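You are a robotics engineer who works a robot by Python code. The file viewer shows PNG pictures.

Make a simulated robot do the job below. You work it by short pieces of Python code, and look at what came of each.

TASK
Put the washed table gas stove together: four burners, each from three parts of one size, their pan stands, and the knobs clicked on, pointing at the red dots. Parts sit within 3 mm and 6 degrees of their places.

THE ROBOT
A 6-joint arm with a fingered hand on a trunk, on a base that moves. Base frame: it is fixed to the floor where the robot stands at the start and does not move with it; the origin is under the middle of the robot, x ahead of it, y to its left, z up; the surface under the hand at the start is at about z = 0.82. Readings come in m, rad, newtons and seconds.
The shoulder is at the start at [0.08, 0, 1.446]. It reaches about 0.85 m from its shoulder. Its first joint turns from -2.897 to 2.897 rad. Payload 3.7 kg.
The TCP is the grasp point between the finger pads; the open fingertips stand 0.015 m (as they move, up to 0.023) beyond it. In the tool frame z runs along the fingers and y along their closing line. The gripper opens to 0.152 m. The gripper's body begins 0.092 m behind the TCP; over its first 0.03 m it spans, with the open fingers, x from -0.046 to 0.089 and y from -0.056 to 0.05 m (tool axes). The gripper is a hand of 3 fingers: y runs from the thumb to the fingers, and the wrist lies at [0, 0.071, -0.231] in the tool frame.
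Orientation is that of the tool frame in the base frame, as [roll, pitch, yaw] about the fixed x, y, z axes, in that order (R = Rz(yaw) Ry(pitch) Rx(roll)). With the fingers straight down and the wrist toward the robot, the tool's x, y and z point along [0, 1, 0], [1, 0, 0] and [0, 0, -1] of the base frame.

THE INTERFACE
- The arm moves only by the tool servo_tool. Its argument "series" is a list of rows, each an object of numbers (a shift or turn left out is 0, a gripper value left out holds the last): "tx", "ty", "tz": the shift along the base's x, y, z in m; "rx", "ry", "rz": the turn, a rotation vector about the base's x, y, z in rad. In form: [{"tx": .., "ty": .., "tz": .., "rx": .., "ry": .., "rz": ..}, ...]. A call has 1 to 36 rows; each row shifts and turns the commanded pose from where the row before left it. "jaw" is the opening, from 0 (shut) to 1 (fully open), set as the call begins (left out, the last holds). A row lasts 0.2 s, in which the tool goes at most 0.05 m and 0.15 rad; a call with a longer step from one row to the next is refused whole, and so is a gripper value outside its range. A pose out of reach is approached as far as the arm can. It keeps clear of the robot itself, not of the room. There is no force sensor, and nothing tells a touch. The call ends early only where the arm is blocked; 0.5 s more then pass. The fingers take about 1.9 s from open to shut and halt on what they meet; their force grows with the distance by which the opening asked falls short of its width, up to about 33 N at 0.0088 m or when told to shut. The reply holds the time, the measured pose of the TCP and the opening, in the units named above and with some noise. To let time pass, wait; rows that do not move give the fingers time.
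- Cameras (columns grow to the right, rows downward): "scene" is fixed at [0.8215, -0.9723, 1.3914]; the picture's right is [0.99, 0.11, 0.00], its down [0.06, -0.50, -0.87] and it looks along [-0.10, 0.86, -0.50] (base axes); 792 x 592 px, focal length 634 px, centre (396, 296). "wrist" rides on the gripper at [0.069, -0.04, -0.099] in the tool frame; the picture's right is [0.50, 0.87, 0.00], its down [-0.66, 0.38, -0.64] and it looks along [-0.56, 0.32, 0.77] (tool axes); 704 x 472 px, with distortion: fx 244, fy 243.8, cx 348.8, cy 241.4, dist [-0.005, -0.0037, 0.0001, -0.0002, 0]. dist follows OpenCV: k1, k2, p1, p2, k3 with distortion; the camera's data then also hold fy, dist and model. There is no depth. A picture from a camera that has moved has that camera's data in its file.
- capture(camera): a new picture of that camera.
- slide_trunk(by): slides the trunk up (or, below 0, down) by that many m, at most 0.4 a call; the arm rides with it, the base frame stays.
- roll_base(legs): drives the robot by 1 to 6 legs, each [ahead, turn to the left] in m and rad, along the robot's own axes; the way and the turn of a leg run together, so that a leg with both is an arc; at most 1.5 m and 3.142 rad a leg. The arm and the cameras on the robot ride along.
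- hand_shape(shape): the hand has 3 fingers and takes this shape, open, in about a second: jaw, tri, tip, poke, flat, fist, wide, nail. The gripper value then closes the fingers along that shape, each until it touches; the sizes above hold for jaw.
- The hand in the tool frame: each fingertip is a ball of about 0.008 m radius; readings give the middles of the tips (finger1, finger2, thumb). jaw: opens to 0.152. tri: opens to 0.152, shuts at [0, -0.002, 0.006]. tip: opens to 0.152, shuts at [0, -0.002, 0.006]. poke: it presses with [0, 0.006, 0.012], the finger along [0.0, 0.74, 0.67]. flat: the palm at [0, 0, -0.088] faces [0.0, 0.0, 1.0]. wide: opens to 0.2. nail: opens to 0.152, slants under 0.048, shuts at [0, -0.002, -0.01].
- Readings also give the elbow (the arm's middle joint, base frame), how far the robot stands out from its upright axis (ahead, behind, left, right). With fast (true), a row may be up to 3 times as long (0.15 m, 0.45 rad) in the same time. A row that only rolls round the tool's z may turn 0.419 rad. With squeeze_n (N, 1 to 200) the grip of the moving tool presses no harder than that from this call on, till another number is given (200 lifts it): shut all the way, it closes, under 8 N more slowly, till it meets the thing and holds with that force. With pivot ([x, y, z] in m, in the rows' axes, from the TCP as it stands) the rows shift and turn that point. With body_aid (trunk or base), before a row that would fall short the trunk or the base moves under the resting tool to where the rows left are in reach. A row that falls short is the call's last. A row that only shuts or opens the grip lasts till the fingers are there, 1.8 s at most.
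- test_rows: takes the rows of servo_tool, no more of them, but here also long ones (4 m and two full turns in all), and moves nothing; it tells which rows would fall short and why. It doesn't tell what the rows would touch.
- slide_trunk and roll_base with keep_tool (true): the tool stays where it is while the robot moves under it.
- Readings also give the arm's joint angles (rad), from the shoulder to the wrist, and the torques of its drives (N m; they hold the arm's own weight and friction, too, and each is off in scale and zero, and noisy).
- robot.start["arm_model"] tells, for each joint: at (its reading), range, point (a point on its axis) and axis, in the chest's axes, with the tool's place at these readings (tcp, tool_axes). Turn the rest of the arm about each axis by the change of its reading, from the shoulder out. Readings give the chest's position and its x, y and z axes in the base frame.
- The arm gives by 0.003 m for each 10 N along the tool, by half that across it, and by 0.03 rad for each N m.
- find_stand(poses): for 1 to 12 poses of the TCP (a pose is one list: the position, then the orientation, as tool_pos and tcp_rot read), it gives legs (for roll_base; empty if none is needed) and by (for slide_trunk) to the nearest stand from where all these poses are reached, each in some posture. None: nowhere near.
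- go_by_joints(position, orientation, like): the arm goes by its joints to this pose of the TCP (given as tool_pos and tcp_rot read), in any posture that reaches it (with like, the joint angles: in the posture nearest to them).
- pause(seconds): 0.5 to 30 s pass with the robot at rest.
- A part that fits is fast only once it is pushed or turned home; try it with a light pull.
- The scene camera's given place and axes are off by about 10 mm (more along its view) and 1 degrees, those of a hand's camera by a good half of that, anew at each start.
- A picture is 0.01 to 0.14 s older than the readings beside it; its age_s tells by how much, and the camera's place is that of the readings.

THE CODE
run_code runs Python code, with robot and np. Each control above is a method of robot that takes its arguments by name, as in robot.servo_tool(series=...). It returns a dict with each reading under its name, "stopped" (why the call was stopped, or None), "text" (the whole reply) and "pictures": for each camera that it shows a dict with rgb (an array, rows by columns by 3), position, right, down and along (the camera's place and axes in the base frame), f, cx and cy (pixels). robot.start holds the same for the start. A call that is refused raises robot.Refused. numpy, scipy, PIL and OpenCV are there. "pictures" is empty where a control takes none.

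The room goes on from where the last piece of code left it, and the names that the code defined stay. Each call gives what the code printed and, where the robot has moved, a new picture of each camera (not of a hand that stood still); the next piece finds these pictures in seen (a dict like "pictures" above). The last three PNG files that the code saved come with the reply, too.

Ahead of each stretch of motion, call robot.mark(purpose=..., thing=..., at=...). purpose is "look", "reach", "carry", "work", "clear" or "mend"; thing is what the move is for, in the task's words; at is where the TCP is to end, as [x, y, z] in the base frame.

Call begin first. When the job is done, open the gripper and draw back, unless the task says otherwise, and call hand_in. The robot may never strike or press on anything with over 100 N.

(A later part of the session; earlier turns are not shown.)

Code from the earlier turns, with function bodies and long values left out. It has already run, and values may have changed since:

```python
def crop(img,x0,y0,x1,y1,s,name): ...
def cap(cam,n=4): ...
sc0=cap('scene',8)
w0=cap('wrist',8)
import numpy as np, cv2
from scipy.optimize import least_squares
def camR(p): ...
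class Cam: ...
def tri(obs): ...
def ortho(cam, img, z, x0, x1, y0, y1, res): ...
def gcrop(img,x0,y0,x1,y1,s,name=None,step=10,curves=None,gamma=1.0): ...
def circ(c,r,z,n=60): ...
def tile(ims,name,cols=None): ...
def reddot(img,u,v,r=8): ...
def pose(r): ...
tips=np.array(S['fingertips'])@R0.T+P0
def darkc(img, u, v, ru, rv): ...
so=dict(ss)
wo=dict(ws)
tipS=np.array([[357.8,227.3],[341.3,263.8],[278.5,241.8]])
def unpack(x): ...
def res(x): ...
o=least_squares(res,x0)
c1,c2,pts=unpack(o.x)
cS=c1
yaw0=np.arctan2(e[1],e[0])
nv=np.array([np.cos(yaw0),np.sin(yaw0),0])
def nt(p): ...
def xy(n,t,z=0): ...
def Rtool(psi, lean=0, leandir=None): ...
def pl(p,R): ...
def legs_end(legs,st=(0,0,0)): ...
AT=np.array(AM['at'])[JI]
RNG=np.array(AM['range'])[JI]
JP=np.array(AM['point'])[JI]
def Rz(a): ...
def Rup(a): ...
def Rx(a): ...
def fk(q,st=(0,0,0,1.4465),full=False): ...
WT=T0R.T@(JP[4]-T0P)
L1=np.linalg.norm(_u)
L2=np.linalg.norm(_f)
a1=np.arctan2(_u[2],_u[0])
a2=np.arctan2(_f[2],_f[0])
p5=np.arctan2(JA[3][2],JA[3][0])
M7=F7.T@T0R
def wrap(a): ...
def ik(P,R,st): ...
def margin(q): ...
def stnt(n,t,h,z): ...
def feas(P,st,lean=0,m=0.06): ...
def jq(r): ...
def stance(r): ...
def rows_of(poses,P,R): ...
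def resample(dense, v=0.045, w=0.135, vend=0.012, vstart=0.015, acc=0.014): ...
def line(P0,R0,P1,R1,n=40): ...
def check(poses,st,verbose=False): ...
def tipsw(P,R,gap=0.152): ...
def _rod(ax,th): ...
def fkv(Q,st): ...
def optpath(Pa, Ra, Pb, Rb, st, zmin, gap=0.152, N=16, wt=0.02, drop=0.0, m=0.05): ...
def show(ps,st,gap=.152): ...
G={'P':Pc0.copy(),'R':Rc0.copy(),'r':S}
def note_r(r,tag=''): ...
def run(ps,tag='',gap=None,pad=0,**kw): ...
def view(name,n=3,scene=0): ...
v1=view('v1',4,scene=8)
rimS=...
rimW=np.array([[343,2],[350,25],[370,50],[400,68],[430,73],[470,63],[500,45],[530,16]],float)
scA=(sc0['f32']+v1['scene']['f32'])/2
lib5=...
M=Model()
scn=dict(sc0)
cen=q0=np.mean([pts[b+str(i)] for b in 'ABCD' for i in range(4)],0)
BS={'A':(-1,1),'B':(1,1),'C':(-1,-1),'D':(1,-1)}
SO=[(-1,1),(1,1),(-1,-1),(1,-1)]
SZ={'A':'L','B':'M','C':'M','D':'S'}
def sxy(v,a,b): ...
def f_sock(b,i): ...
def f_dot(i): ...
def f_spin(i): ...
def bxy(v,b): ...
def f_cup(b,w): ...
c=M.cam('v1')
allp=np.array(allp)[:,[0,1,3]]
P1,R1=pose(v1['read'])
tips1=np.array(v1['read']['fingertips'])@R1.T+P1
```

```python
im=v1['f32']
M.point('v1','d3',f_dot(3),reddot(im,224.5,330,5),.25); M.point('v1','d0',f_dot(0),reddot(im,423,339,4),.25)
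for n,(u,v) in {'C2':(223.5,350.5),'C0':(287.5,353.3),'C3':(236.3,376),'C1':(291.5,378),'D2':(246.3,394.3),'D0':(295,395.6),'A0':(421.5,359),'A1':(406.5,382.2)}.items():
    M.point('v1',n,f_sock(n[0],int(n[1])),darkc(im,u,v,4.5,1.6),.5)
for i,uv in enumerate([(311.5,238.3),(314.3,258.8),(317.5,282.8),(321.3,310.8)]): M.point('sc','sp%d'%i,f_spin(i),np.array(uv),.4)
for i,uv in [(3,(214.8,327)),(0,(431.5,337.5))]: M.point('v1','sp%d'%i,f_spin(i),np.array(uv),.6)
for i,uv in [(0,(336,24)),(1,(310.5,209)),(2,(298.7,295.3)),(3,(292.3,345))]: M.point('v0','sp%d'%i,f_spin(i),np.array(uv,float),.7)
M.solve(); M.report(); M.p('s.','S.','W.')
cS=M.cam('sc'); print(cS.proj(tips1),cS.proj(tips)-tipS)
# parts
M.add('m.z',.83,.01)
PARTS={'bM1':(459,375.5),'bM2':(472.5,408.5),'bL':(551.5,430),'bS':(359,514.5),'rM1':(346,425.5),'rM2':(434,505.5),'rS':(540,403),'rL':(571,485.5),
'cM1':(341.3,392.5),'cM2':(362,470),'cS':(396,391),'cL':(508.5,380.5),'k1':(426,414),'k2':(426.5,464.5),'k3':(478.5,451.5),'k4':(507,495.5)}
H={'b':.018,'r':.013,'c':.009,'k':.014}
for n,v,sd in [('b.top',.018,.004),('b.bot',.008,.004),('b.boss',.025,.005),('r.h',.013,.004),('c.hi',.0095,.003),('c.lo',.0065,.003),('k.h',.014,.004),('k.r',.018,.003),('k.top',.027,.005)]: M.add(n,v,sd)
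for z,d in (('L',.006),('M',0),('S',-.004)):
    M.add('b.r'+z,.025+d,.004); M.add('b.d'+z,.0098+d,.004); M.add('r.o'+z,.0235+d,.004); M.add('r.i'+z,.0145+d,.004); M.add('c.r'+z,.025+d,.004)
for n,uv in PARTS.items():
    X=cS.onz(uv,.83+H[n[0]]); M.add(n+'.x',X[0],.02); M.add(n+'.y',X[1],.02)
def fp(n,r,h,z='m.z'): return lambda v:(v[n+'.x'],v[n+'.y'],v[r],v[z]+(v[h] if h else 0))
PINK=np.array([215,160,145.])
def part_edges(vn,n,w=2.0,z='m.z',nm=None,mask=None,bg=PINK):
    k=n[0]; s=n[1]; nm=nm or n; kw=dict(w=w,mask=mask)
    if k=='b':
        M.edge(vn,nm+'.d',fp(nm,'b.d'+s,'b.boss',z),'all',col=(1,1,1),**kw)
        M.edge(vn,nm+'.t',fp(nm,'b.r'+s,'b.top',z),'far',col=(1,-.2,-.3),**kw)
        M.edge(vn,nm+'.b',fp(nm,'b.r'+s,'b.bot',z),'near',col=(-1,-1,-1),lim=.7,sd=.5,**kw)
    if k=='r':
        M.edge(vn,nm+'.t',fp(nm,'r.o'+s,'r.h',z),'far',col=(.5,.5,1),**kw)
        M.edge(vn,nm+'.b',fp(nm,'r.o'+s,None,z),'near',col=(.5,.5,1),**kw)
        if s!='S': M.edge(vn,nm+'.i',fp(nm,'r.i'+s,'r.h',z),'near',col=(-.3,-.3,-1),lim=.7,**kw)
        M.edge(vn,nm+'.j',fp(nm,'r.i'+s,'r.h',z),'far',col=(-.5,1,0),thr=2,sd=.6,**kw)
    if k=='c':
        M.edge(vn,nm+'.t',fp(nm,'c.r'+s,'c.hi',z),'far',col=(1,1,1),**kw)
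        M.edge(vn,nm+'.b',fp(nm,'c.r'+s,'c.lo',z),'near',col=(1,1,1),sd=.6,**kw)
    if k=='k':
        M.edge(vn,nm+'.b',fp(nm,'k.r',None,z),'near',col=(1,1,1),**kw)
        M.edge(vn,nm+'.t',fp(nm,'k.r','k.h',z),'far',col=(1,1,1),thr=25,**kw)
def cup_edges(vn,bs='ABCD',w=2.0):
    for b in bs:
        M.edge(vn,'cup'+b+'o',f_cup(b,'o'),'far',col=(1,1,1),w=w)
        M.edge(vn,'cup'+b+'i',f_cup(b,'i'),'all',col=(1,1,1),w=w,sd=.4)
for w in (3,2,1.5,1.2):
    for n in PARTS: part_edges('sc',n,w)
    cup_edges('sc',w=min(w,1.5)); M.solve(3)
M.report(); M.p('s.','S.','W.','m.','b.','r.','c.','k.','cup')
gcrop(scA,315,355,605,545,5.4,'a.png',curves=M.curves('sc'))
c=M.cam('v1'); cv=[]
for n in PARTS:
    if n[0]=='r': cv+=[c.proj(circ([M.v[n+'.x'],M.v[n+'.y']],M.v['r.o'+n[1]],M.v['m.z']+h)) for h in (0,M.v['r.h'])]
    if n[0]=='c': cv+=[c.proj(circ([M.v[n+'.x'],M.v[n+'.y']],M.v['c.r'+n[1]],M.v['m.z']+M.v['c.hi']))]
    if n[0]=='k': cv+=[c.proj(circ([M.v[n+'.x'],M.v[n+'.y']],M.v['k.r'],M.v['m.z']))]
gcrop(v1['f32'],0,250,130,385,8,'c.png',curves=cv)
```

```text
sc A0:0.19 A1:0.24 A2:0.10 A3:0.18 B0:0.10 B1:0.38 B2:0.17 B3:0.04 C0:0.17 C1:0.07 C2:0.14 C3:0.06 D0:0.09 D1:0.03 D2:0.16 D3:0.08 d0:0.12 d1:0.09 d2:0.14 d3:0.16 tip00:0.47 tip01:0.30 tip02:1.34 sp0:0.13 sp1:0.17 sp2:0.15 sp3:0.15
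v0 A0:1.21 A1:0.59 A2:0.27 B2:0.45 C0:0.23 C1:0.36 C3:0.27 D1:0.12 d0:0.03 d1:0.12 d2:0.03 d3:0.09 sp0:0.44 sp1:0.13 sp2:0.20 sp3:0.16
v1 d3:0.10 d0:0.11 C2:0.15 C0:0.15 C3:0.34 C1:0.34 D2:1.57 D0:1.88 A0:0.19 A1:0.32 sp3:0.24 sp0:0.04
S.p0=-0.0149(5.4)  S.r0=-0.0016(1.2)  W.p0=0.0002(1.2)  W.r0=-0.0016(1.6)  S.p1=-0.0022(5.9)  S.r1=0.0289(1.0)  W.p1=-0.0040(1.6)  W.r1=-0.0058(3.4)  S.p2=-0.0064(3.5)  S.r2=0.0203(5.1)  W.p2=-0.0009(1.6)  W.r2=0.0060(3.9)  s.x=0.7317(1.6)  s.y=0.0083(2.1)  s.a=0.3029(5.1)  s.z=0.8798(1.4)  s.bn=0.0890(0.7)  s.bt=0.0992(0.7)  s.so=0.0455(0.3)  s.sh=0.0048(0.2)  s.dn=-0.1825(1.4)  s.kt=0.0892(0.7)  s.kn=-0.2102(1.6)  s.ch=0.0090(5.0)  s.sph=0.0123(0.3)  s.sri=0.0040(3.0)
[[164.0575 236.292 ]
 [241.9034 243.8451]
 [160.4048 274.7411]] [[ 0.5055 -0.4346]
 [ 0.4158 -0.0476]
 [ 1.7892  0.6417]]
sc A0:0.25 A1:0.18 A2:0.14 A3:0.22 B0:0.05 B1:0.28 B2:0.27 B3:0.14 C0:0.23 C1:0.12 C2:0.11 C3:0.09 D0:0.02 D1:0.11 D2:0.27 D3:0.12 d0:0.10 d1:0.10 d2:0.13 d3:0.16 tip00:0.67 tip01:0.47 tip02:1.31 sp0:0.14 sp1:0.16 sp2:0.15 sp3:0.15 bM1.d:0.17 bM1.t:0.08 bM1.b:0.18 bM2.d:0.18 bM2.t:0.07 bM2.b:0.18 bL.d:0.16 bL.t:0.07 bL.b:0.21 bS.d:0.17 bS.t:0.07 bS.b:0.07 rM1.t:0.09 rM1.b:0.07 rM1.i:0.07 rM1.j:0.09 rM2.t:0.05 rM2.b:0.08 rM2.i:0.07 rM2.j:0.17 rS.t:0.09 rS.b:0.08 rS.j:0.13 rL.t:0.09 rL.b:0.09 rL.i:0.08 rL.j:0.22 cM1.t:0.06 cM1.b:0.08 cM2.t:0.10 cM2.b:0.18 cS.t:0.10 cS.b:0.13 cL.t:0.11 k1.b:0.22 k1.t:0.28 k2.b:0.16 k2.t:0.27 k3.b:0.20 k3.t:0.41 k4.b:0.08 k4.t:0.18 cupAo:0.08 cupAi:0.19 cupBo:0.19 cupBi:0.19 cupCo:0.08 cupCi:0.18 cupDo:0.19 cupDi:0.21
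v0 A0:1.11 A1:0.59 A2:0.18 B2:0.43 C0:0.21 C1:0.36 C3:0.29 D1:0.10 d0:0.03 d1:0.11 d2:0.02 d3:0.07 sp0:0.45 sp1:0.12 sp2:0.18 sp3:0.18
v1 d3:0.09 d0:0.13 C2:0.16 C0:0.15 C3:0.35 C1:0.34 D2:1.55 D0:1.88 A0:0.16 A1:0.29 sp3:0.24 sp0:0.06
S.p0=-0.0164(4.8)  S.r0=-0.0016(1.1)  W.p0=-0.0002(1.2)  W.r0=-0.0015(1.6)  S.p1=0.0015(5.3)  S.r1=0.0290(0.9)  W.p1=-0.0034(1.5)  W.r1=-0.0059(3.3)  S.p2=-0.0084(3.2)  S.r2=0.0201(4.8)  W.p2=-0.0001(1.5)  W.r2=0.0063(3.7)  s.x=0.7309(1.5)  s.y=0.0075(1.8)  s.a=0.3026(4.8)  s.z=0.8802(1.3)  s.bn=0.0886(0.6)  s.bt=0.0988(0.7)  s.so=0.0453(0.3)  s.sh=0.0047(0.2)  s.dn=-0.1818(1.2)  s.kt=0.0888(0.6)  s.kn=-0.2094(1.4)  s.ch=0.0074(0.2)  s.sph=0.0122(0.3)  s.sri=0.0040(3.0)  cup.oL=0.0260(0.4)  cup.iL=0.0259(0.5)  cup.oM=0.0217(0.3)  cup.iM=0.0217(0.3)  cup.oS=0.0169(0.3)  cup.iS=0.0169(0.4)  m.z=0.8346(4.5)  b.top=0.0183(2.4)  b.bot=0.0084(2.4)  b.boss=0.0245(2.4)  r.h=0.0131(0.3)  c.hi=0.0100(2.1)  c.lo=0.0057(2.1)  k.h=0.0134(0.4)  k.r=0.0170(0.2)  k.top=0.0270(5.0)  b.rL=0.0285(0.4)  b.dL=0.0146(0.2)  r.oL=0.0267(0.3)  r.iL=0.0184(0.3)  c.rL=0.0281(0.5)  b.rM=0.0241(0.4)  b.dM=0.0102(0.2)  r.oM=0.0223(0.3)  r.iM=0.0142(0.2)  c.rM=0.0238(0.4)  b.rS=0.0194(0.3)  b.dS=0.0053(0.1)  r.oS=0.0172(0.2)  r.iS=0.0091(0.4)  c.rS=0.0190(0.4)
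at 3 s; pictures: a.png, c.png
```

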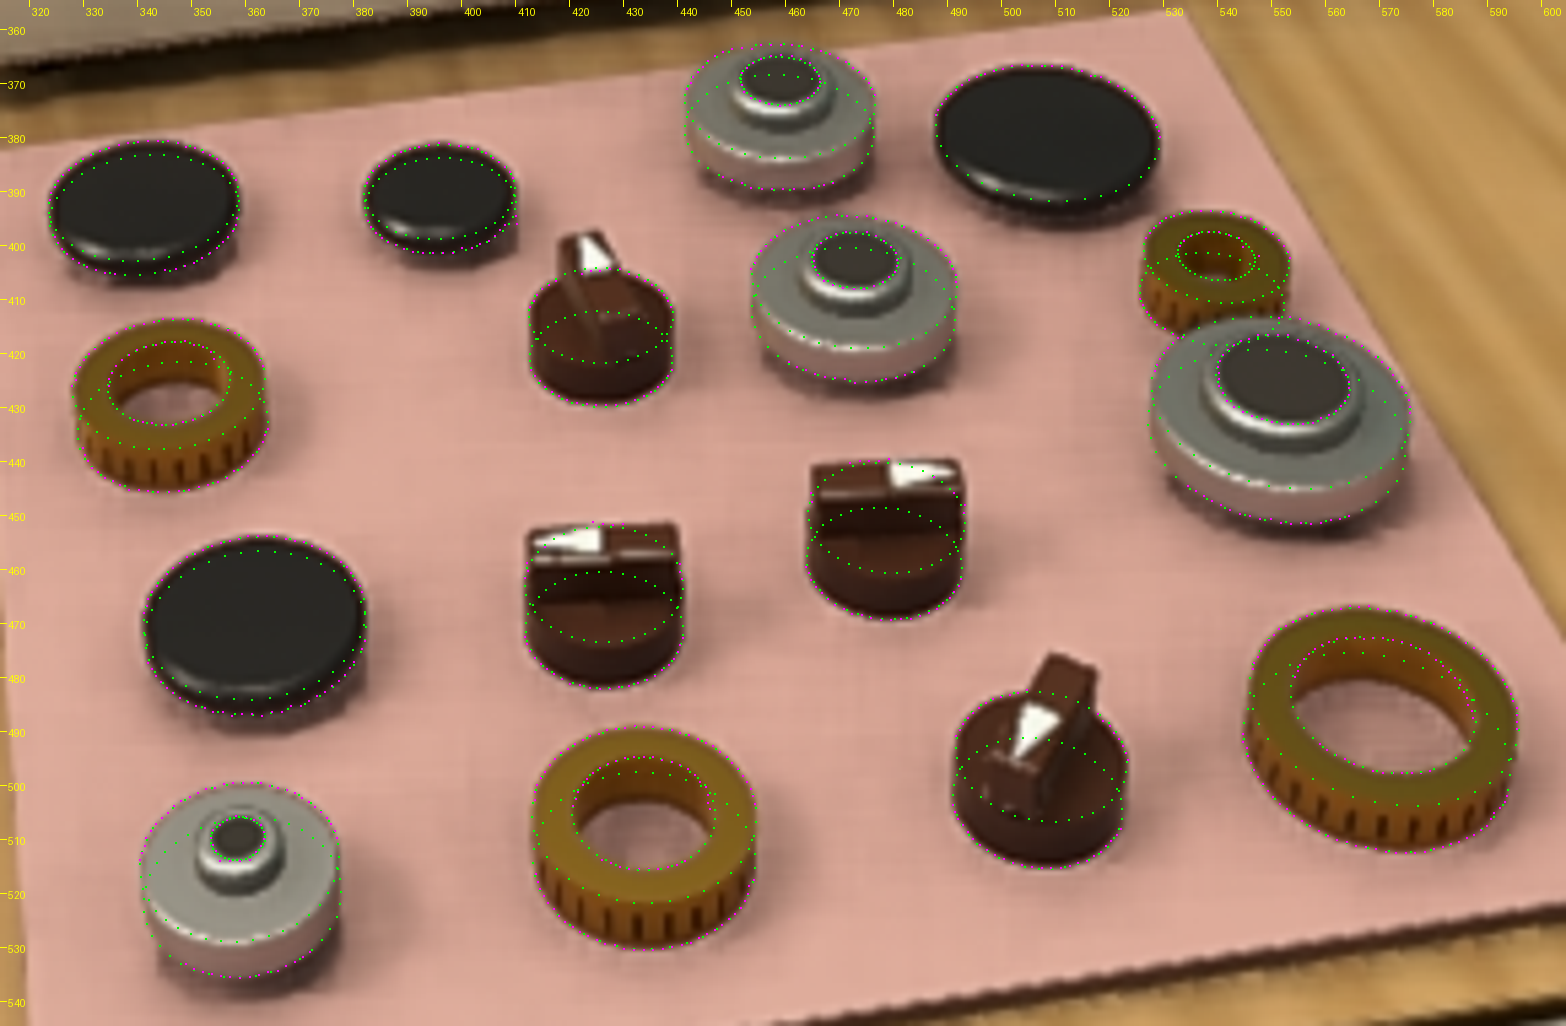

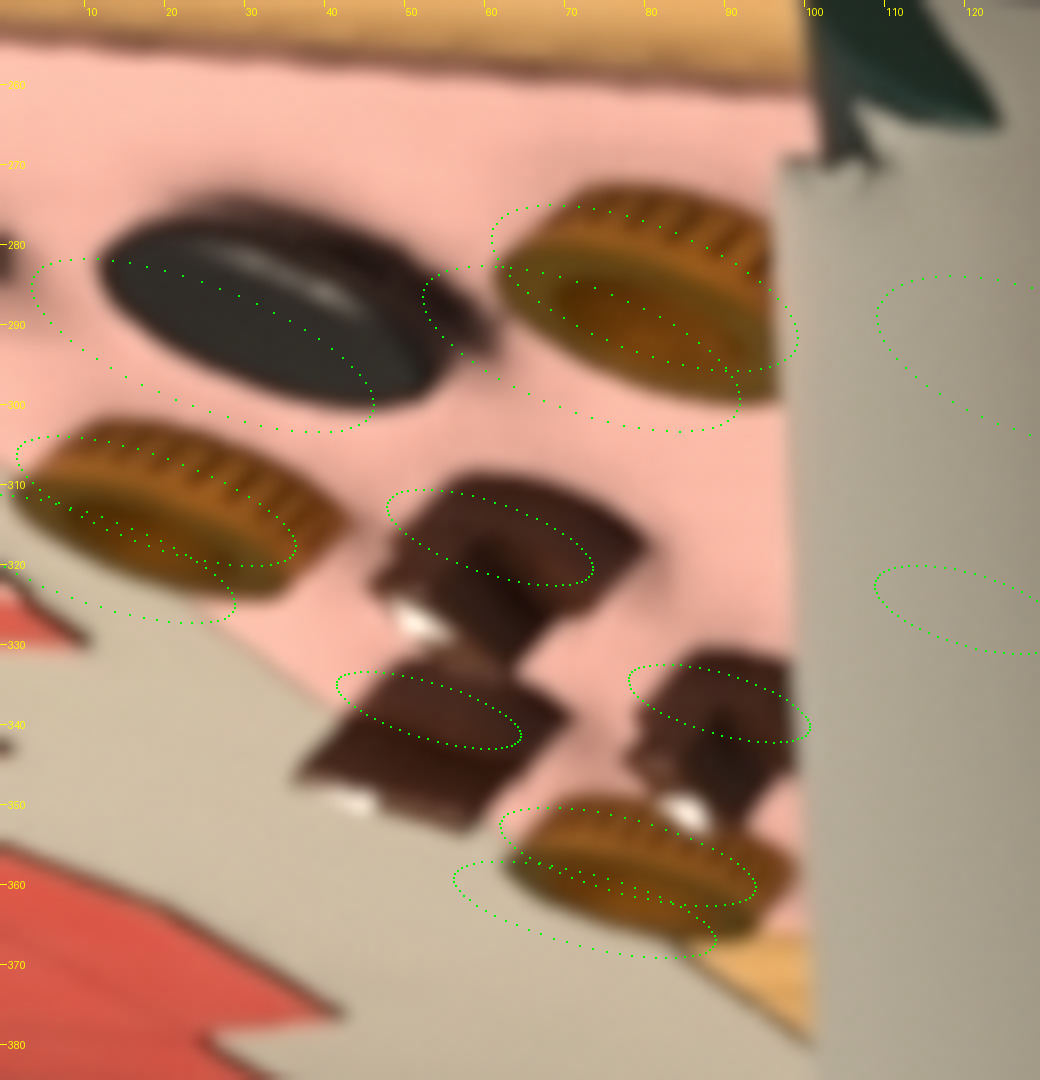

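```python
for b in 'ABCD': M.obs.pop(('sc','cup'+b+'i'),None)
for k in [('v1','D2'),('v1','D0'),('v0','A0'),('v0','A1')]: M.obs.pop(k,None)
for z in 'LMS': M.v['cup.i'+z]=M.v['cup.o'+z]-.005
def cup_edges(vn,bs='ABCD',w=2.0,inner=True):
    for b in bs:
        M.edge(vn,'cup'+b+'o',f_cup(b,'o'),'far',col=(1,1,1),w=w)
        if inner: M.edge(vn,'cup'+b+'i',f_cup(b,'i'),'all',col=(1,1,1),w=min(w,1.5),sd=.4)
M.pr['m.z']=(.826,1e-5); M.solve(4)
mk=np.zeros((472,704),np.uint8)
for poly in [[(130,150),(170,130),(212,160),(196,200),(190,260),(220,350),(236,440),(236,472),(96,472),(92,265),(95,230),(115,200)],
 [(483,160),(520,128),(562,150),(565,185),(602,235),(600,300),(585,472),(455,472),(458,410),(478,340),(500,260),(500,200)],
 [(330,320),(349,302),(368,320),(376,440),(322,440)],[(180,472),(250,450),(349,425),(450,450),(500,472)]]:
    cv2.fillPoly(mk,[np.array(poly,np.int32)],1)
MOPEN=mk>0; w0['mask']=MOPEN; v1['mask']=MOPEN
M.pr['m.z']=(.828,.01)
for w in (3,2,1.5):
    for n in ['rM1','rM2','cM2','k2','k3','rL']: part_edges('v1',n,w)
    for k in [('v1','k2.t'),('v1','k3.t'),('v1','cM2.b')]: M.obs.pop(k,None)
    cup_edges('v1','AC',w,False); cup_edges('v0','AC',w); M.solve(3)
M.report('v0');M.report('v1'); M.p('s.','S.','W.','m.','b.','r.','c.','k.','cup','v')
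gcrop(v1['f32'],0,250,130,385,8,'c.png',curves=M.curves('v1'))
gcrop(w0['f32'],280,0,704,380,3,'b.png',curves=M.curves('v0'))
yaw0=M.v['s.a']; nv=np.array([np.cos(yaw0),np.sin(yaw0),0]); tv=np.array([-nv[1],nv[0],0])
def pxy(n): return np.array([M.v[n+'.x'],M.v[n+'.y'],0])
for n in PARTS: print(n,nt(pxy(n)),M.sd[n+'.x'].round(4),M.sd[n+'.y'].round(4))
```

```text
v0 A2:0.43 B2:1.21 C0:0.32 C1:0.40 C3:0.35 D1:0.94 d0:0.14 d1:0.17 d2:0.08 d3:0.02 sp0:0.46 sp1:0.13 sp2:0.24 sp3:0.24 cupAo:0.09 cupAi:0.13 cupCo:0.13 cupCi:0.14
v1 d3:0.05 d0:0.16 C2:0.16 C0:0.26 C3:0.42 C1:0.43 A0:0.14 A1:0.32 sp3:0.22 sp0:0.11 rM1.t:0.08 rM1.b:0.13 rM1.j:0.15 rM2.t:0.34 rM2.b:0.10 cM2.t:0.13 k2.b:0.09 k3.b:0.13 rL.t:0.15 rL.b:0.15 rL.j:1.40 cupAo:0.12 cupCo:0.10
S.p0=-0.0193(4.7)  S.r0=-0.0031(0.9)  W.p0=-0.0004(1.1)  W.r0=-0.0010(1.1)  S.p1=0.0027(5.0)  S.r1=0.0287(0.8)  W.p1=-0.0022(1.4)  W.r1=-0.0081(3.2)  S.p2=-0.0074(2.9)  S.r2=0.0175(4.6)  W.p2=0.0009(1.5)  W.r2=0.0081(3.6)  v0.p0=0.0001(0.4)  v0.r0=-0.0002(1.0)  v0.p1=0.0002(0.4)  v0.r1=-0.0003(1.0)  v0.p2=-0.0005(0.3)  v0.r2=0.0005(1.0)  v1.p0=0.0001(0.4)  v1.r0=-0.0002(1.0)  v1.p1=-0.0001(0.4)  v1.r1=0.0002(1.0)  v1.p2=0.0005(0.3)  v1.r2=-0.0008(1.0)  s.x=0.7308(1.5)  s.y=0.0059(1.8)  s.a=0.2999(4.6)  s.z=0.8808(1.3)  s.bn=0.0883(0.6)  s.bt=0.0982(0.6)  s.so=0.0452(0.3)  s.sh=0.0047(0.2)  s.dn=-0.1816(1.2)  s.kt=0.0883(0.6)  s.kn=-0.2090(1.3)  s.ch=0.0073(0.2)  s.sph=0.0122(0.3)  s.sri=0.0040(3.0)  cup.oL=0.0266(0.2)  cup.iL=0.0214(0.2)  cup.oM=0.0218(0.2)  cup.iM=0.0167(0.2)  cup.oS=0.0170(0.4)  cup.iS=0.0135(4.0)  m.z=0.8294(1.6)  b.top=0.0187(2.4)  b.bot=0.0087(2.4)  b.boss=0.0250(2.3)  r.h=0.0129(0.2)  c.hi=0.0106(0.2)  c.lo=0.0059(0.4)  k.h=0.0137(0.3)  k.r=0.0172(0.2)  k.top=0.0270(5.0)  b.rL=0.0287(0.3)  b.dL=0.0147(0.2)  r.oL=0.0270(0.2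)  r.iL=0.0185(0.2)  c.rL=0.0284(0.4)  b.rM=0.0243(0.3)  b.dM=0.0102(0.2)  r.oM=0.0225(0.2)  r.iM=0.0143(0.1)  c.rM=0.0238(0.2)  b.rS=0.0196(0.2)  b.dS=0.0053(0.1)  r.oS=0.0174(0.2)  r.iS=0.0092(0.4)  c.rS=0.0190(0.3)
bM1 [ 0.6697 -0.4764] 0.002 0.0034
bM2 [ 0.6691 -0.5491] 0.0022 0.0032
bL [ 0.7524 -0.6088] 0.003 0.0033
bS [ 0.504  -0.6939] 0.0023 0.0029
rM1 [ 0.5044 -0.5459] 0.0016 0.0014
rM2 [ 0.5855 -0.6926] 0.0025 0.0022
rS [ 0.7594 -0.5514] 0.0027 0.0019
rL [ 0.7416 -0.694 ] 0.0032 0.0023
cM1 [ 0.505  -0.4732] 0.0012 0.0011
cM2 [ 0.5153 -0.6212] 0.002 0.0018
cS [ 0.5791 -0.485 ] 0.0016 0.0013
cL [ 0.7362 -0.493 ] 0.0024 0.0018
k1 [ 0.6084 -0.5433] 0.0019 0.0015
k2 [ 0.5908 -0.6296] 0.0023 0.0019
k3 [ 0.6563 -0.6221] 0.0025 0.0019
k4 [ 0.668  -0.6941] 0.0029 0.0022
at 3 s; pictures: c.png, b.png
```

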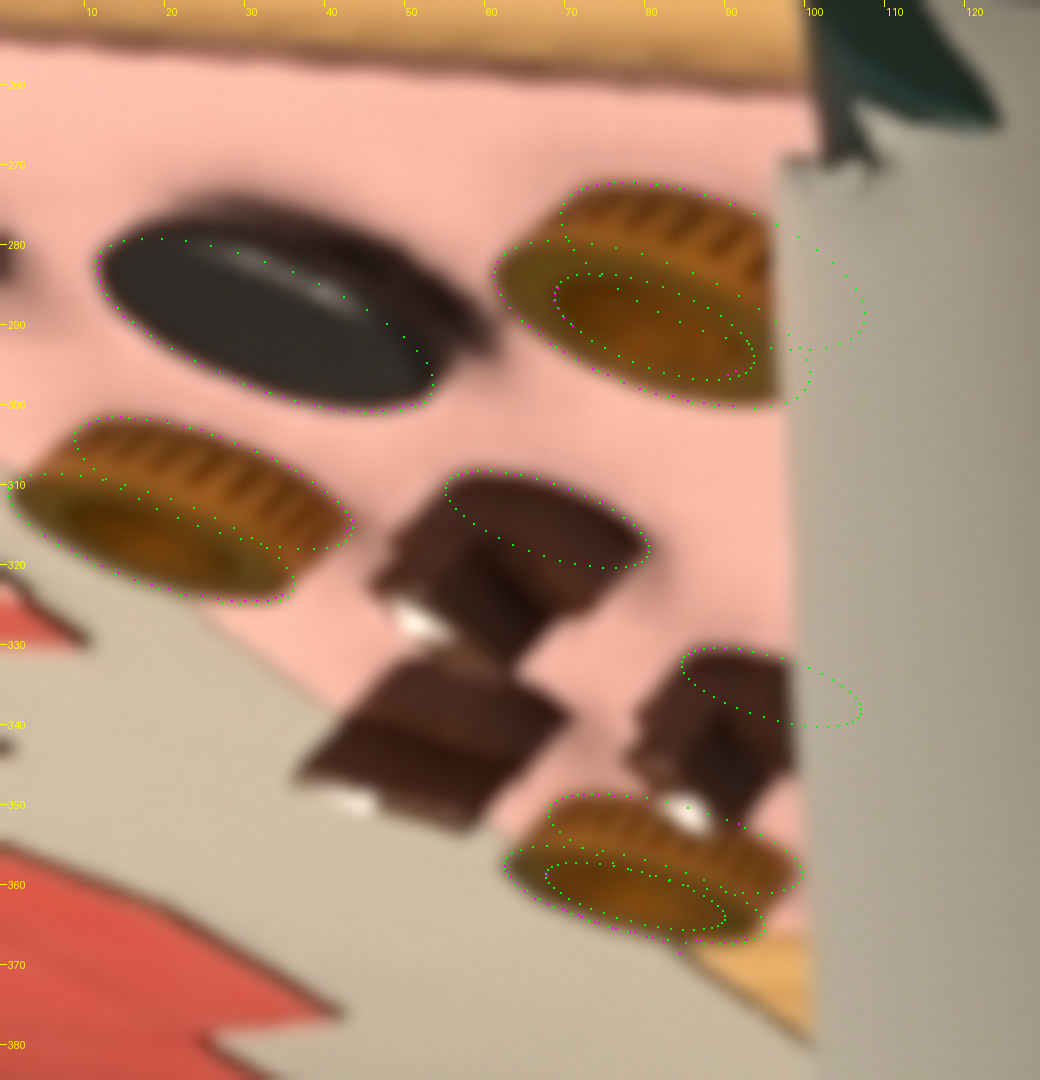

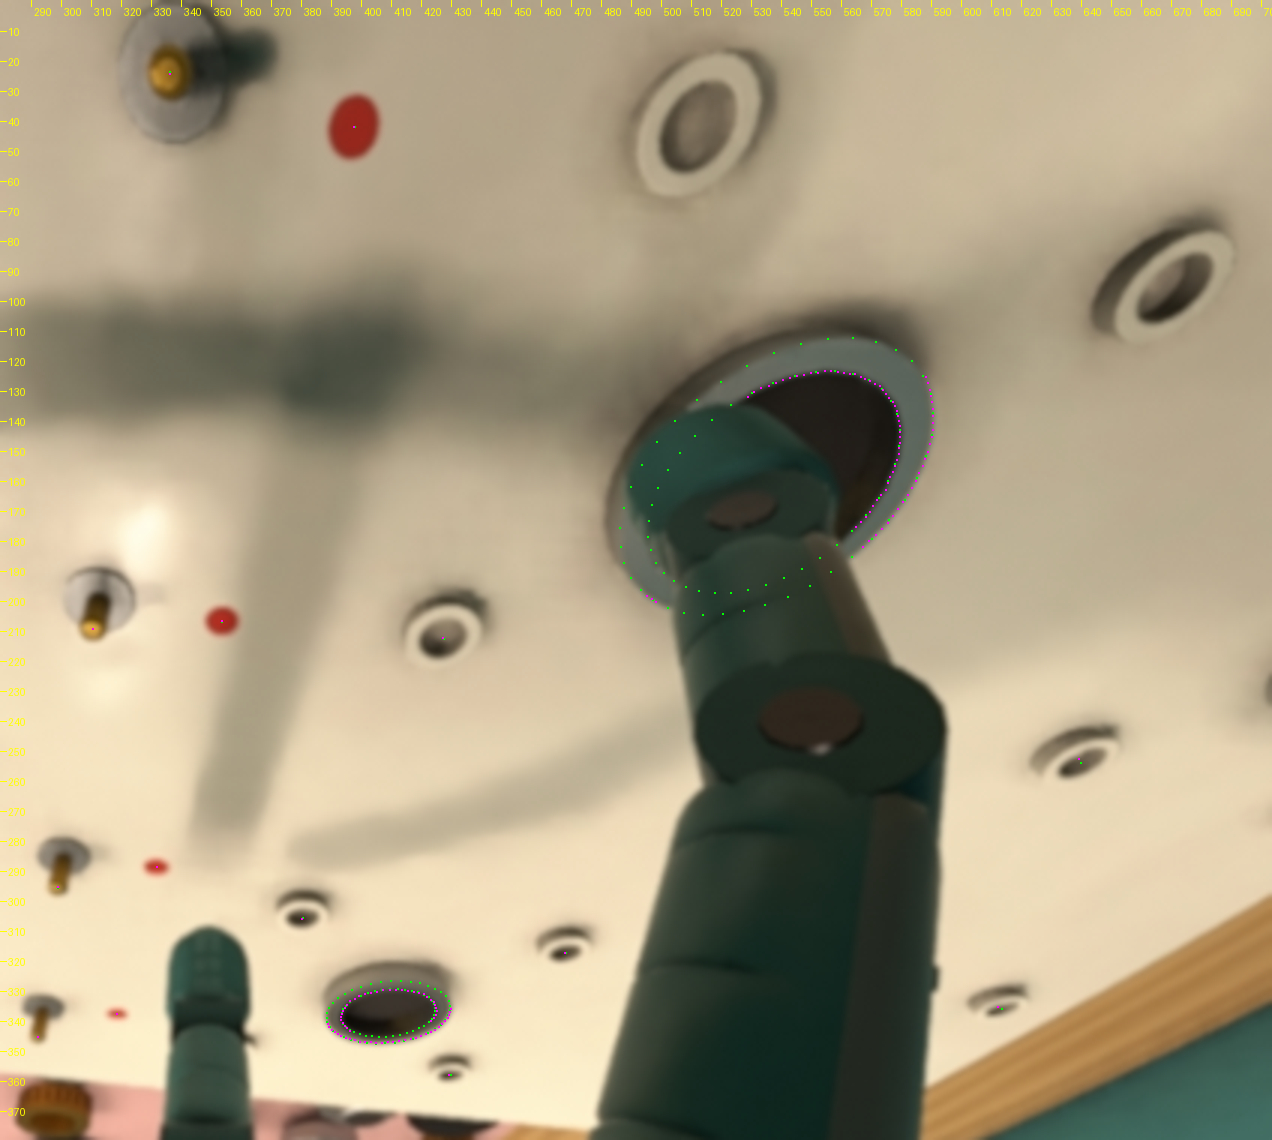

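```python
def ikv(P,psis,st):
    # vertical tool, many azimuths; returns margin of the main branch (negative: out), D
    Rb=Rz(st[2]); Pc=Rb.T@(P-np.array([st[0],st[1],st[3]])); a=psis-st[2]; c,s=np.cos(a),np.sin(a); n=len(a)
    Rc=np.zeros((n,3,3)); Rc[:,0,0]=-s; Rc[:,1,0]=c; Rc[:,0,1]=c; Rc[:,1,1]=s; Rc[:,2,2]=-1
    W=Pc+Rc@WT-JP[1]; az=np.arctan2(W[:,1],W[:,0]); r=np.hypot(W[:,0],W[:,1]); D=np.linalg.norm(W,axis=1)
    b=np.arccos(np.clip((D*D-L1*L1-L2*L2)/(2*L1*L2),-1,1)); th=np.arctan2(W[:,2],r)-np.arctan2(L2*np.sin(b),L1+L2*np.cos(b))
    q2=AT[1]+th-a1; q4=AT[2]+b-(a2-a1); pp=p5+q2-AT[1]+q4-AT[2]
    F=_rod(np.array([0,0,1.]),az)@_rod(np.array([0,-1.,0]),pp); Mx=F.transpose(0,2,1)@Rc@M7.T
    q6=-np.arccos(np.clip(Mx[:,0,0],-1,1)); q5=np.arctan2(Mx[:,1,0],-Mx[:,2,0])
    N=_rod(np.array([0,-1.,0]),-q6)@_rod(np.array([1.,0,0]),-q5)@Mx; q7=np.arctan2(N[:,2,1],N[:,1,1])
    Q=np.c_[-az,q2,q4,q5,q6,q7]; mg=np.minimum(Q-RNG[:,0],RNG[:,1]-Q).min(1)
    return np.minimum(mg,(0.6065-D)*10),Q
PS=np.radians(np.arange(-180,180,5.))
def okpsi(p,zs,st,m=.04): return np.min([ikv(np.array([p[0],p[1],z]),PS+yaw0,st)[0] for z in zs],0)>m
def bpos(b): return np.array([*bxy(M.v,b),0])
def zone(ok,p,st,sg):
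    sh=np.array([st[0]+.08*np.cos(st[2]),st[1]+.08*np.sin(st[2])]); rad=np.arctan2(p[1]-sh[1],p[0]-sh[0])-yaw0
    return ok&(wrap(PS-rad)*sg>0)
out=[]
for n in (.12,.16,.2,.24,.28):
  for t in (-.30,-.34,-.38,-.42):
    if np.hypot(max(.427-n,0),t+.69)<.345: continue
    for h in (0,-30):
      for z in (1.36,1.40,1.4465,1.475):
        st=stnt(n,t,h,z); w=[]
        for nm in PARTS:
            if nm[0]!='k': w.append(zone(okpsi(pxy(nm),(.85,.93),st),pxy(nm),st,1).sum()*5)
        for b in 'ABCD': w.append(zone(okpsi(bpos(b),(.905,.96),st),bpos(b),st,1).sum()*5)
        out.append((min(w),np.mean(w),n,t,h,z,w))
out.sort(reverse=True)
for o_ in out[:15]: print(o_[:6],np.array(o_[6]))
```

```text
(np.int64(60), np.float64(75.625), 0.28, -0.34, -30, 1.4) [ 70  75  95  75  65  80  85  85  60  70  65  80  70 100  60  75]
(np.int64(60), np.float64(75.3125), 0.24, -0.34, -30, 1.4) [ 75  80  85  75  65  80 100  60  65  70  65  90  70  75  60  90]
(np.int64(55), np.float64(83.125), 0.28, -0.34, -30, 1.4465) [ 85  85  90  85  80  90 105  55  75  80  80  95  80  80  70  95]
(np.int64(55), np.float64(75.625), 0.24, -0.38, -30, 1.4) [ 75  80 100  70  60  80  95  75  65  70  65  85  80  55  65  90]
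(np.int64(55), np.float64(74.375), 0.24, -0.38, 0, 1.4) [75 75 95 75 60 80 95 65 65 65 65 85 70 80 55 85]
(np.int64(55), np.float64(74.0625), 0.28, -0.3, -30, 1.4) [ 70  75 100  75  65  80  90  60  65  70  65  80  65  95  55  75]
(np.int64(55), np.float64(74.0625), 0.28, -0.34, 0, 1.4) [ 70  75 100  75  65  80  90  70  65  65  65  80  65  90  55  75]
(np.int64(50), np.float64(74.6875), 0.28, -0.3, 0, 1.4) [75 80 85 85 70 90 95 50 65 75 70 80 60 85 55 75]
(np.int64(50), np.float64(68.125), 0.2, -0.38, 0, 1.36) [ 70  75  80  65  50  75 100  60  50  55  60  85  65  65  50  85]
(np.int64(45), np.float64(75.625), 0.24, -0.34, 0, 1.4) [ 75  80  75  80  65  85 100  45  65  75  70  90  65  95  60  85]
(np.int64(45), np.float64(66.25), 0.2, -0.34, -30, 1.36) [70 75 80 65 50 75 90 50 50 55 60 85 65 55 45 90]
(np.int64(40), np.float64(83.125), 0.28, -0.34, 0, 1.4465) [ 85  90  80  90  80  95 100  40  80  85  75  95  75 100  70  90]
(np.int64(40), np.float64(80.9375), 0.24, -0.38, 0, 1.4465) [ 90  95  65  90  80  95  85  40  75  85  80 100  80  60  75 100]
(np.int64(40), np.float64(67.5), 0.2, -0.38, -30, 1.36) [70 70 85 60 55 70 95 70 50 60 55 85 70 40 50 95]
(np.int64(40), np.float64(67.1875), 0.24, -0.3, -30, 1.36) [ 65  70  85  65  50  75  95  60  45  60  55  80  55 100  40  75]
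at 3 s; pictures: none, as the robot has not moved
```

```python
def plan_arcs(cur,goal,x0):
    def f(x):
        e=legs_end([[x[0],x[1]],[x[2],x[3]]],cur); return np.r_[100*(e[0]-goal[0]),100*(e[1]-goal[1]),10*wrap(e[2]-goal[2]),(x[0]-x[2])*.1]
    o=least_squares(f,x0); return [[round(o.x[0],4),round(o.x[1],4)],[round(o.x[2],4),round(o.x[3],4)]]
goal=stnt(.275,-.335,-27,0)
legs=plan_arcs((0,0,0),goal,[.2,-.9,.2,.7]); print(legs)
def trace(legs,cur):
    out=[]
    for a,w in legs:
        for f in np.linspace(.2,1,5):
            e=legs_end([[a*f,w*f]],cur); out.append(e)
        cur=e
    return out
for e in trace(legs,(0,0,0)):
    hand=np.array([e[0],e[1],0])+Rz(e[2])@G['P']; print(nt(np.array(e[:2])),round(np.degrees(e[2]-yaw0)),nt(hand),'leg dist',np.hypot(*(nt(np.array(e[:2]))-[.427,-.69])).round(3))
```

```text
[[np.float64(0.2262), np.float64(-1.0808)], [np.float64(0.2262), np.float64(0.9095)]]
[ 0.0414 -0.0179] -30 [ 0.2842 -0.2732] leg dist 0.775
[ 0.0781 -0.0443] -42 [ 0.2604 -0.3457] leg dist 0.734
[ 0.1082 -0.0779] -54 [ 0.2217 -0.4114] leg dist 0.69
[ 0.1304 -0.1172] -67 [ 0.1697 -0.4673] leg dist 0.645
[ 0.1437 -0.1604] -79 [ 0.107  -0.5108] leg dist 0.601
[ 0.1562 -0.2038] -69 [ 0.1835 -0.555 ] leg dist 0.557
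[ 0.1764 -0.2442] -58 [ 0.2668 -0.5847] leg dist 0.511
[ 0.2036 -0.2803] -48 [ 0.354  -0.5989] leg dist 0.467
[ 0.2368 -0.3109] -37 [ 0.4424 -0.597 ] leg dist 0.424
[ 0.275 -0.335] -27 [ 0.529  -0.5792] leg dist 0.386
at 3 s; pictures: none, as the robot has not moved
```

```python
def drive(legs,tag='drive',**kw):
    st0=stance(G['r']); r=robot.roll_base(legs=[[float(a),float(b)] for a,b in legs],**kw)
    st1=stance(r)
    if not kw.get('keep_tool'):
        Q=Rz(st1[2]-st0[2]); G['P']=Q@(G['P']-[st0[0],st0[1],0])+[st1[0],st1[1],0]; G['R']=Q@G['R']
    G['stand']=G.get('stand',0)+1
    note_r(r,tag); print(r['text']); print('base nt',nt(np.array(st1[:2])),np.degrees(st1[2]-yaw0)); return r
e=legs_end(legs); hand=np.array([e[0],e[1],0])+Rz(e[2])@G['P']
robot.mark(purpose='reach',thing='burner parts on the mat',at=[float(v) for v in hand])
r=drive(legs)
v2=view('v2',4,scene=4)
```

```text
drive t 8.9 stopped None nt [ 0.5495 -0.563 ] z 0.9494 err mm [-0.7  1.1 -0.6] rot mrad [ 2.  -2.6  0.8] gap 0.1518 chest z 1.4447
t: 8.9
tool_pos: [0.6913, -0.3755, 0.9494]
tcp_rot: [3.139, 0.002, 2.89]
finger_gap: 0.1518
shape: jaw
fingertips: [[0.0737, 0.0422, 0.0053], [-0.0728, 0.0421, 0.0061], [-0.0005, -0.0834, 0.006]]
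joint angles: [0.117, -0.056, 0.0, 2.059, -0.747, -1.904, -1.85]
joint torques: [0.23, 4.5, -0.13, 5.66, -0.52, 0.08, -0.06]
elbow: [0.4652, -0.2446, 1.1016]
trunk travel left (down, up): [-0.806, 0.034]
robot x, y, heading: [0.3689, -0.2342, -0.123]
stands out: [0.426, 0.268, 0.304, 0.304]
chest position: [0.3689, -0.2331, 1.4447]
chest axes: [[0.9922, -0.125, 0.0008], [0.125, 0.9922, 0.0002], [-0.0008, -0.0001, 1.0]]
base nt [ 0.2836 -0.3317] -24.36259070832236
at 9 s; pictures: scene, wrist
```

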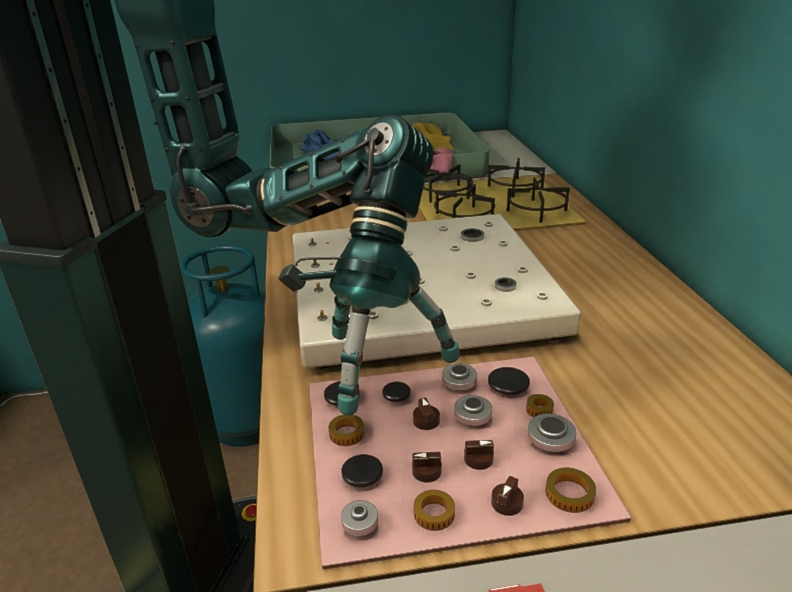

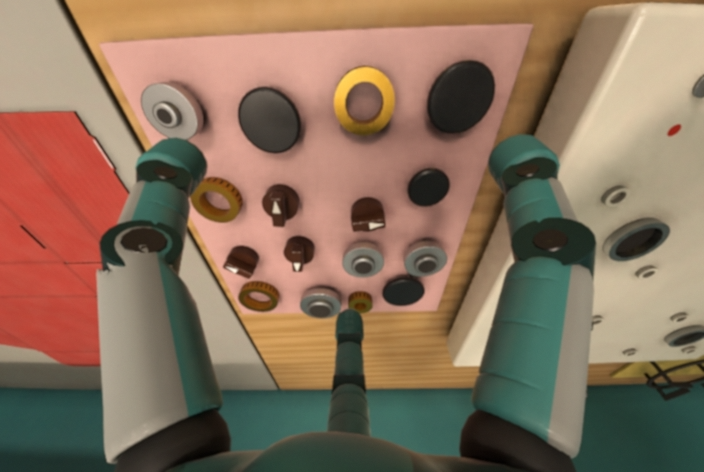

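```python
v2['mask']=MOPEN; M.addcam('v2',v2,'wrist')
def auto_dots(vn,ids=range(4)):
    c=M.cam(vn); p=M.cams[vn][0]
    for i in ids:
        g=f_dot(i)(M.v); X=np.array([g[0],g[1],g[3]]); cc=(X-c.pos)@c.R
        if cc[2]<.03 or np.hypot(cc[0],cc[1])>1.8*cc[2]: continue
        uv=c.proj(X); rr=int(np.abs(c.proj(circ(X,.005,X[2],12))-uv).max()+4)
        if not(rr<uv[0]<704-rr and rr<uv[1]<472-rr): continue
        if p.get('mask') is not None and p['mask'][int(uv[1])-rr//2:int(uv[1])+rr//2+1,int(uv[0])-rr//2:int(uv[0])+rr//2+1].any(): continue
        d=reddot(p['f32'],uv[0],uv[1],rr); a=p['f32'][int(round(d[1])),int(round(d[0]))]
        if a[0]>1.7*a[1] and a[0]>90: M.point(vn,'d%d'%i,f_dot(i),d,.25)
def sock_edges(vn,w=1.5,maxd=.3,bs='ABCD'):
    c=M.cam(vn)
    for b in bs:
        for i in range(4):
            g=f_sock(b,i)(M.v)
            if np.linalg.norm(np.array([g[0],g[1],g[3]])-c.pos)<maxd: M.edge(vn,b+str(i),f_sock(b,i),'all',col=(1,1,1),w=w,sd=.4,neff=5)
M.v['s.sri']=.0055; M.pr['s.sri']=(.0055,.002)
for w in (4,2.5,1.5):
    for n in PARTS: part_edges('v2',n,w)
    for k in list(M.obs):
        if k[0]=='v2' and k[1][0]=='k' and k[1].endswith('.t'): M.obs.pop(k)
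    cup_edges('v2','CD',w); auto_dots('v2'); sock_edges('v0',min(w,2),.25); M.solve(3)
M.report('v2');M.report('v0'); M.p('s.','S.','W.','m.','b.','r.','c.','k.','cup','v','st')
gcrop(v2['f32'],120,40,520,330,3.9,'a.png',curves=M.curves('v2'))
gcrop(v2['f32'],580,60,704,370,3.9,'b.png',curves=M.curves('v2'))
```

```text
v2 d3:4.06 bM1.d:0.14 bM1.t:0.15 bM1.b:0.15 bM2.d:0.18 bM2.t:0.10 bM2.b:0.13 bL.d:0.25 bL.t:0.20 bL.b:0.20 bS.d:0.10 bS.t:0.11 bS.b:0.30 rM1.t:0.78 rM1.b:0.63 rM1.i:0.46 rM2.t:0.18 rM2.b:0.28 rM2.i:0.10 rM2.j:0.16 rS.t:0.19 rS.b:0.14 rS.j:0.29 rL.t:0.12 rL.b:0.16 rL.i:0.19 rL.j:0.76 cM1.t:0.64 cM1.b:0.71 cM2.t:0.20 cM2.b:0.23 cS.t:0.17 cS.b:0.15 cL.t:0.12 cL.b:0.46 k1.b:0.15 k2.b:0.05 k3.b:0.08 k4.b:0.21 cupCo:0.61 cupCi:1.28
v0 B2:1.45 C1:0.33 C3:0.36 D1:1.32 d0:0.11 d1:0.21 d2:0.14 d3:0.09 sp0:0.40 sp1:0.17 sp2:0.31 sp3:0.31 cupAo:0.09 cupAi:0.15 cupCo:0.22 cupCi:0.77 A0:0.14 A1:0.13 A2:0.13 C0:0.46
S.p0=-0.0173(4.0)  S.r0=-0.0051(0.7)  W.p0=-0.0005(1.0)  W.r0=-0.0005(0.9)  S.p1=0.0071(4.2)  S.r1=0.0318(0.6)  W.p1=-0.0017(1.2)  W.r1=-0.0102(2.8)  S.p2=-0.0078(2.5)  S.r2=0.0191(4.1)  W.p2=0.0019(1.3)  W.r2=0.0057(3.2)  v0.p0=0.0001(0.4)  v0.r0=0.0005(0.9)  v0.p1=0.0002(0.4)  v0.r1=-0.0006(1.0)  v0.p2=-0.0004(0.3)  v0.r2=0.0005(1.0)  st0.0=0.0000(0.0)  st0.1=-0.0000(0.0)  st0.2=-0.0000(0.0)  v1.p0=0.0002(0.4)  v1.r0=0.0006(0.9)  v1.p1=-0.0002(0.4)  v1.r1=0.0010(0.8)  v1.p2=0.0005(0.3)  v1.r2=-0.0010(1.0)  s.x=0.7299(1.3)  s.y=0.0052(1.5)  s.a=0.3007(4.2)  s.z=0.8811(1.3)  s.bn=0.0880(0.5)  s.bt=0.0977(0.5)  s.so=0.0449(0.2)  s.sh=0.0042(0.2)  s.dn=-0.1807(1.0)  s.kt=0.0880(0.5)  s.kn=-0.2081(1.1)  s.ch=0.0072(0.2)  s.sph=0.0122(0.3)  s.sri=0.0052(0.1)  cup.oL=0.0265(0.2)  cup.iL=0.0214(0.1)  cup.oM=0.0215(0.2)  cup.iM=0.0175(0.2)  cup.oS=0.0164(0.3)  cup.iS=0.0135(4.0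)  m.z=0.8306(1.4)  b.top=0.0172(0.2)  b.bot=0.0078(0.2)  b.boss=0.0240(0.2)  r.h=0.0127(0.1)  c.hi=0.0104(0.2)  c.lo=0.0061(0.3)  k.h=0.0133(0.2)  k.r=0.0172(0.1)  k.top=0.0270(5.0)  b.rL=0.0286(0.2)  b.dL=0.0146(0.2)  r.oL=0.0267(0.2)  r.iL=0.0183(0.2)  c.rL=0.0282(0.2)  b.rM=0.0242(0.2)  b.dM=0.0100(0.1)  r.oM=0.0225(0.1)  r.iM=0.0143(0.1)  c.rM=0.0240(0.1)  b.rS=0.0196(0.2)  b.dS=0.0052(0.1)  r.oS=0.0173(0.1)  r.iS=0.0092(0.3)  c.rS=0.0190(0.2)  v2.p0=-0.0001(0.4)  v2.r0=-0.0016(0.9)  v2.p1=0.0000(0.4)  v2.r1=-0.0012(0.9)  v2.p2=-0.0002(0.3)  v2.r2=0.0003(1.2)  st1.0=-0.0067(2.3)  st1.1=0.0035(1.9)  st1.2=0.0013(1.5)
at 9 s; pictures: a.png, b.png
```

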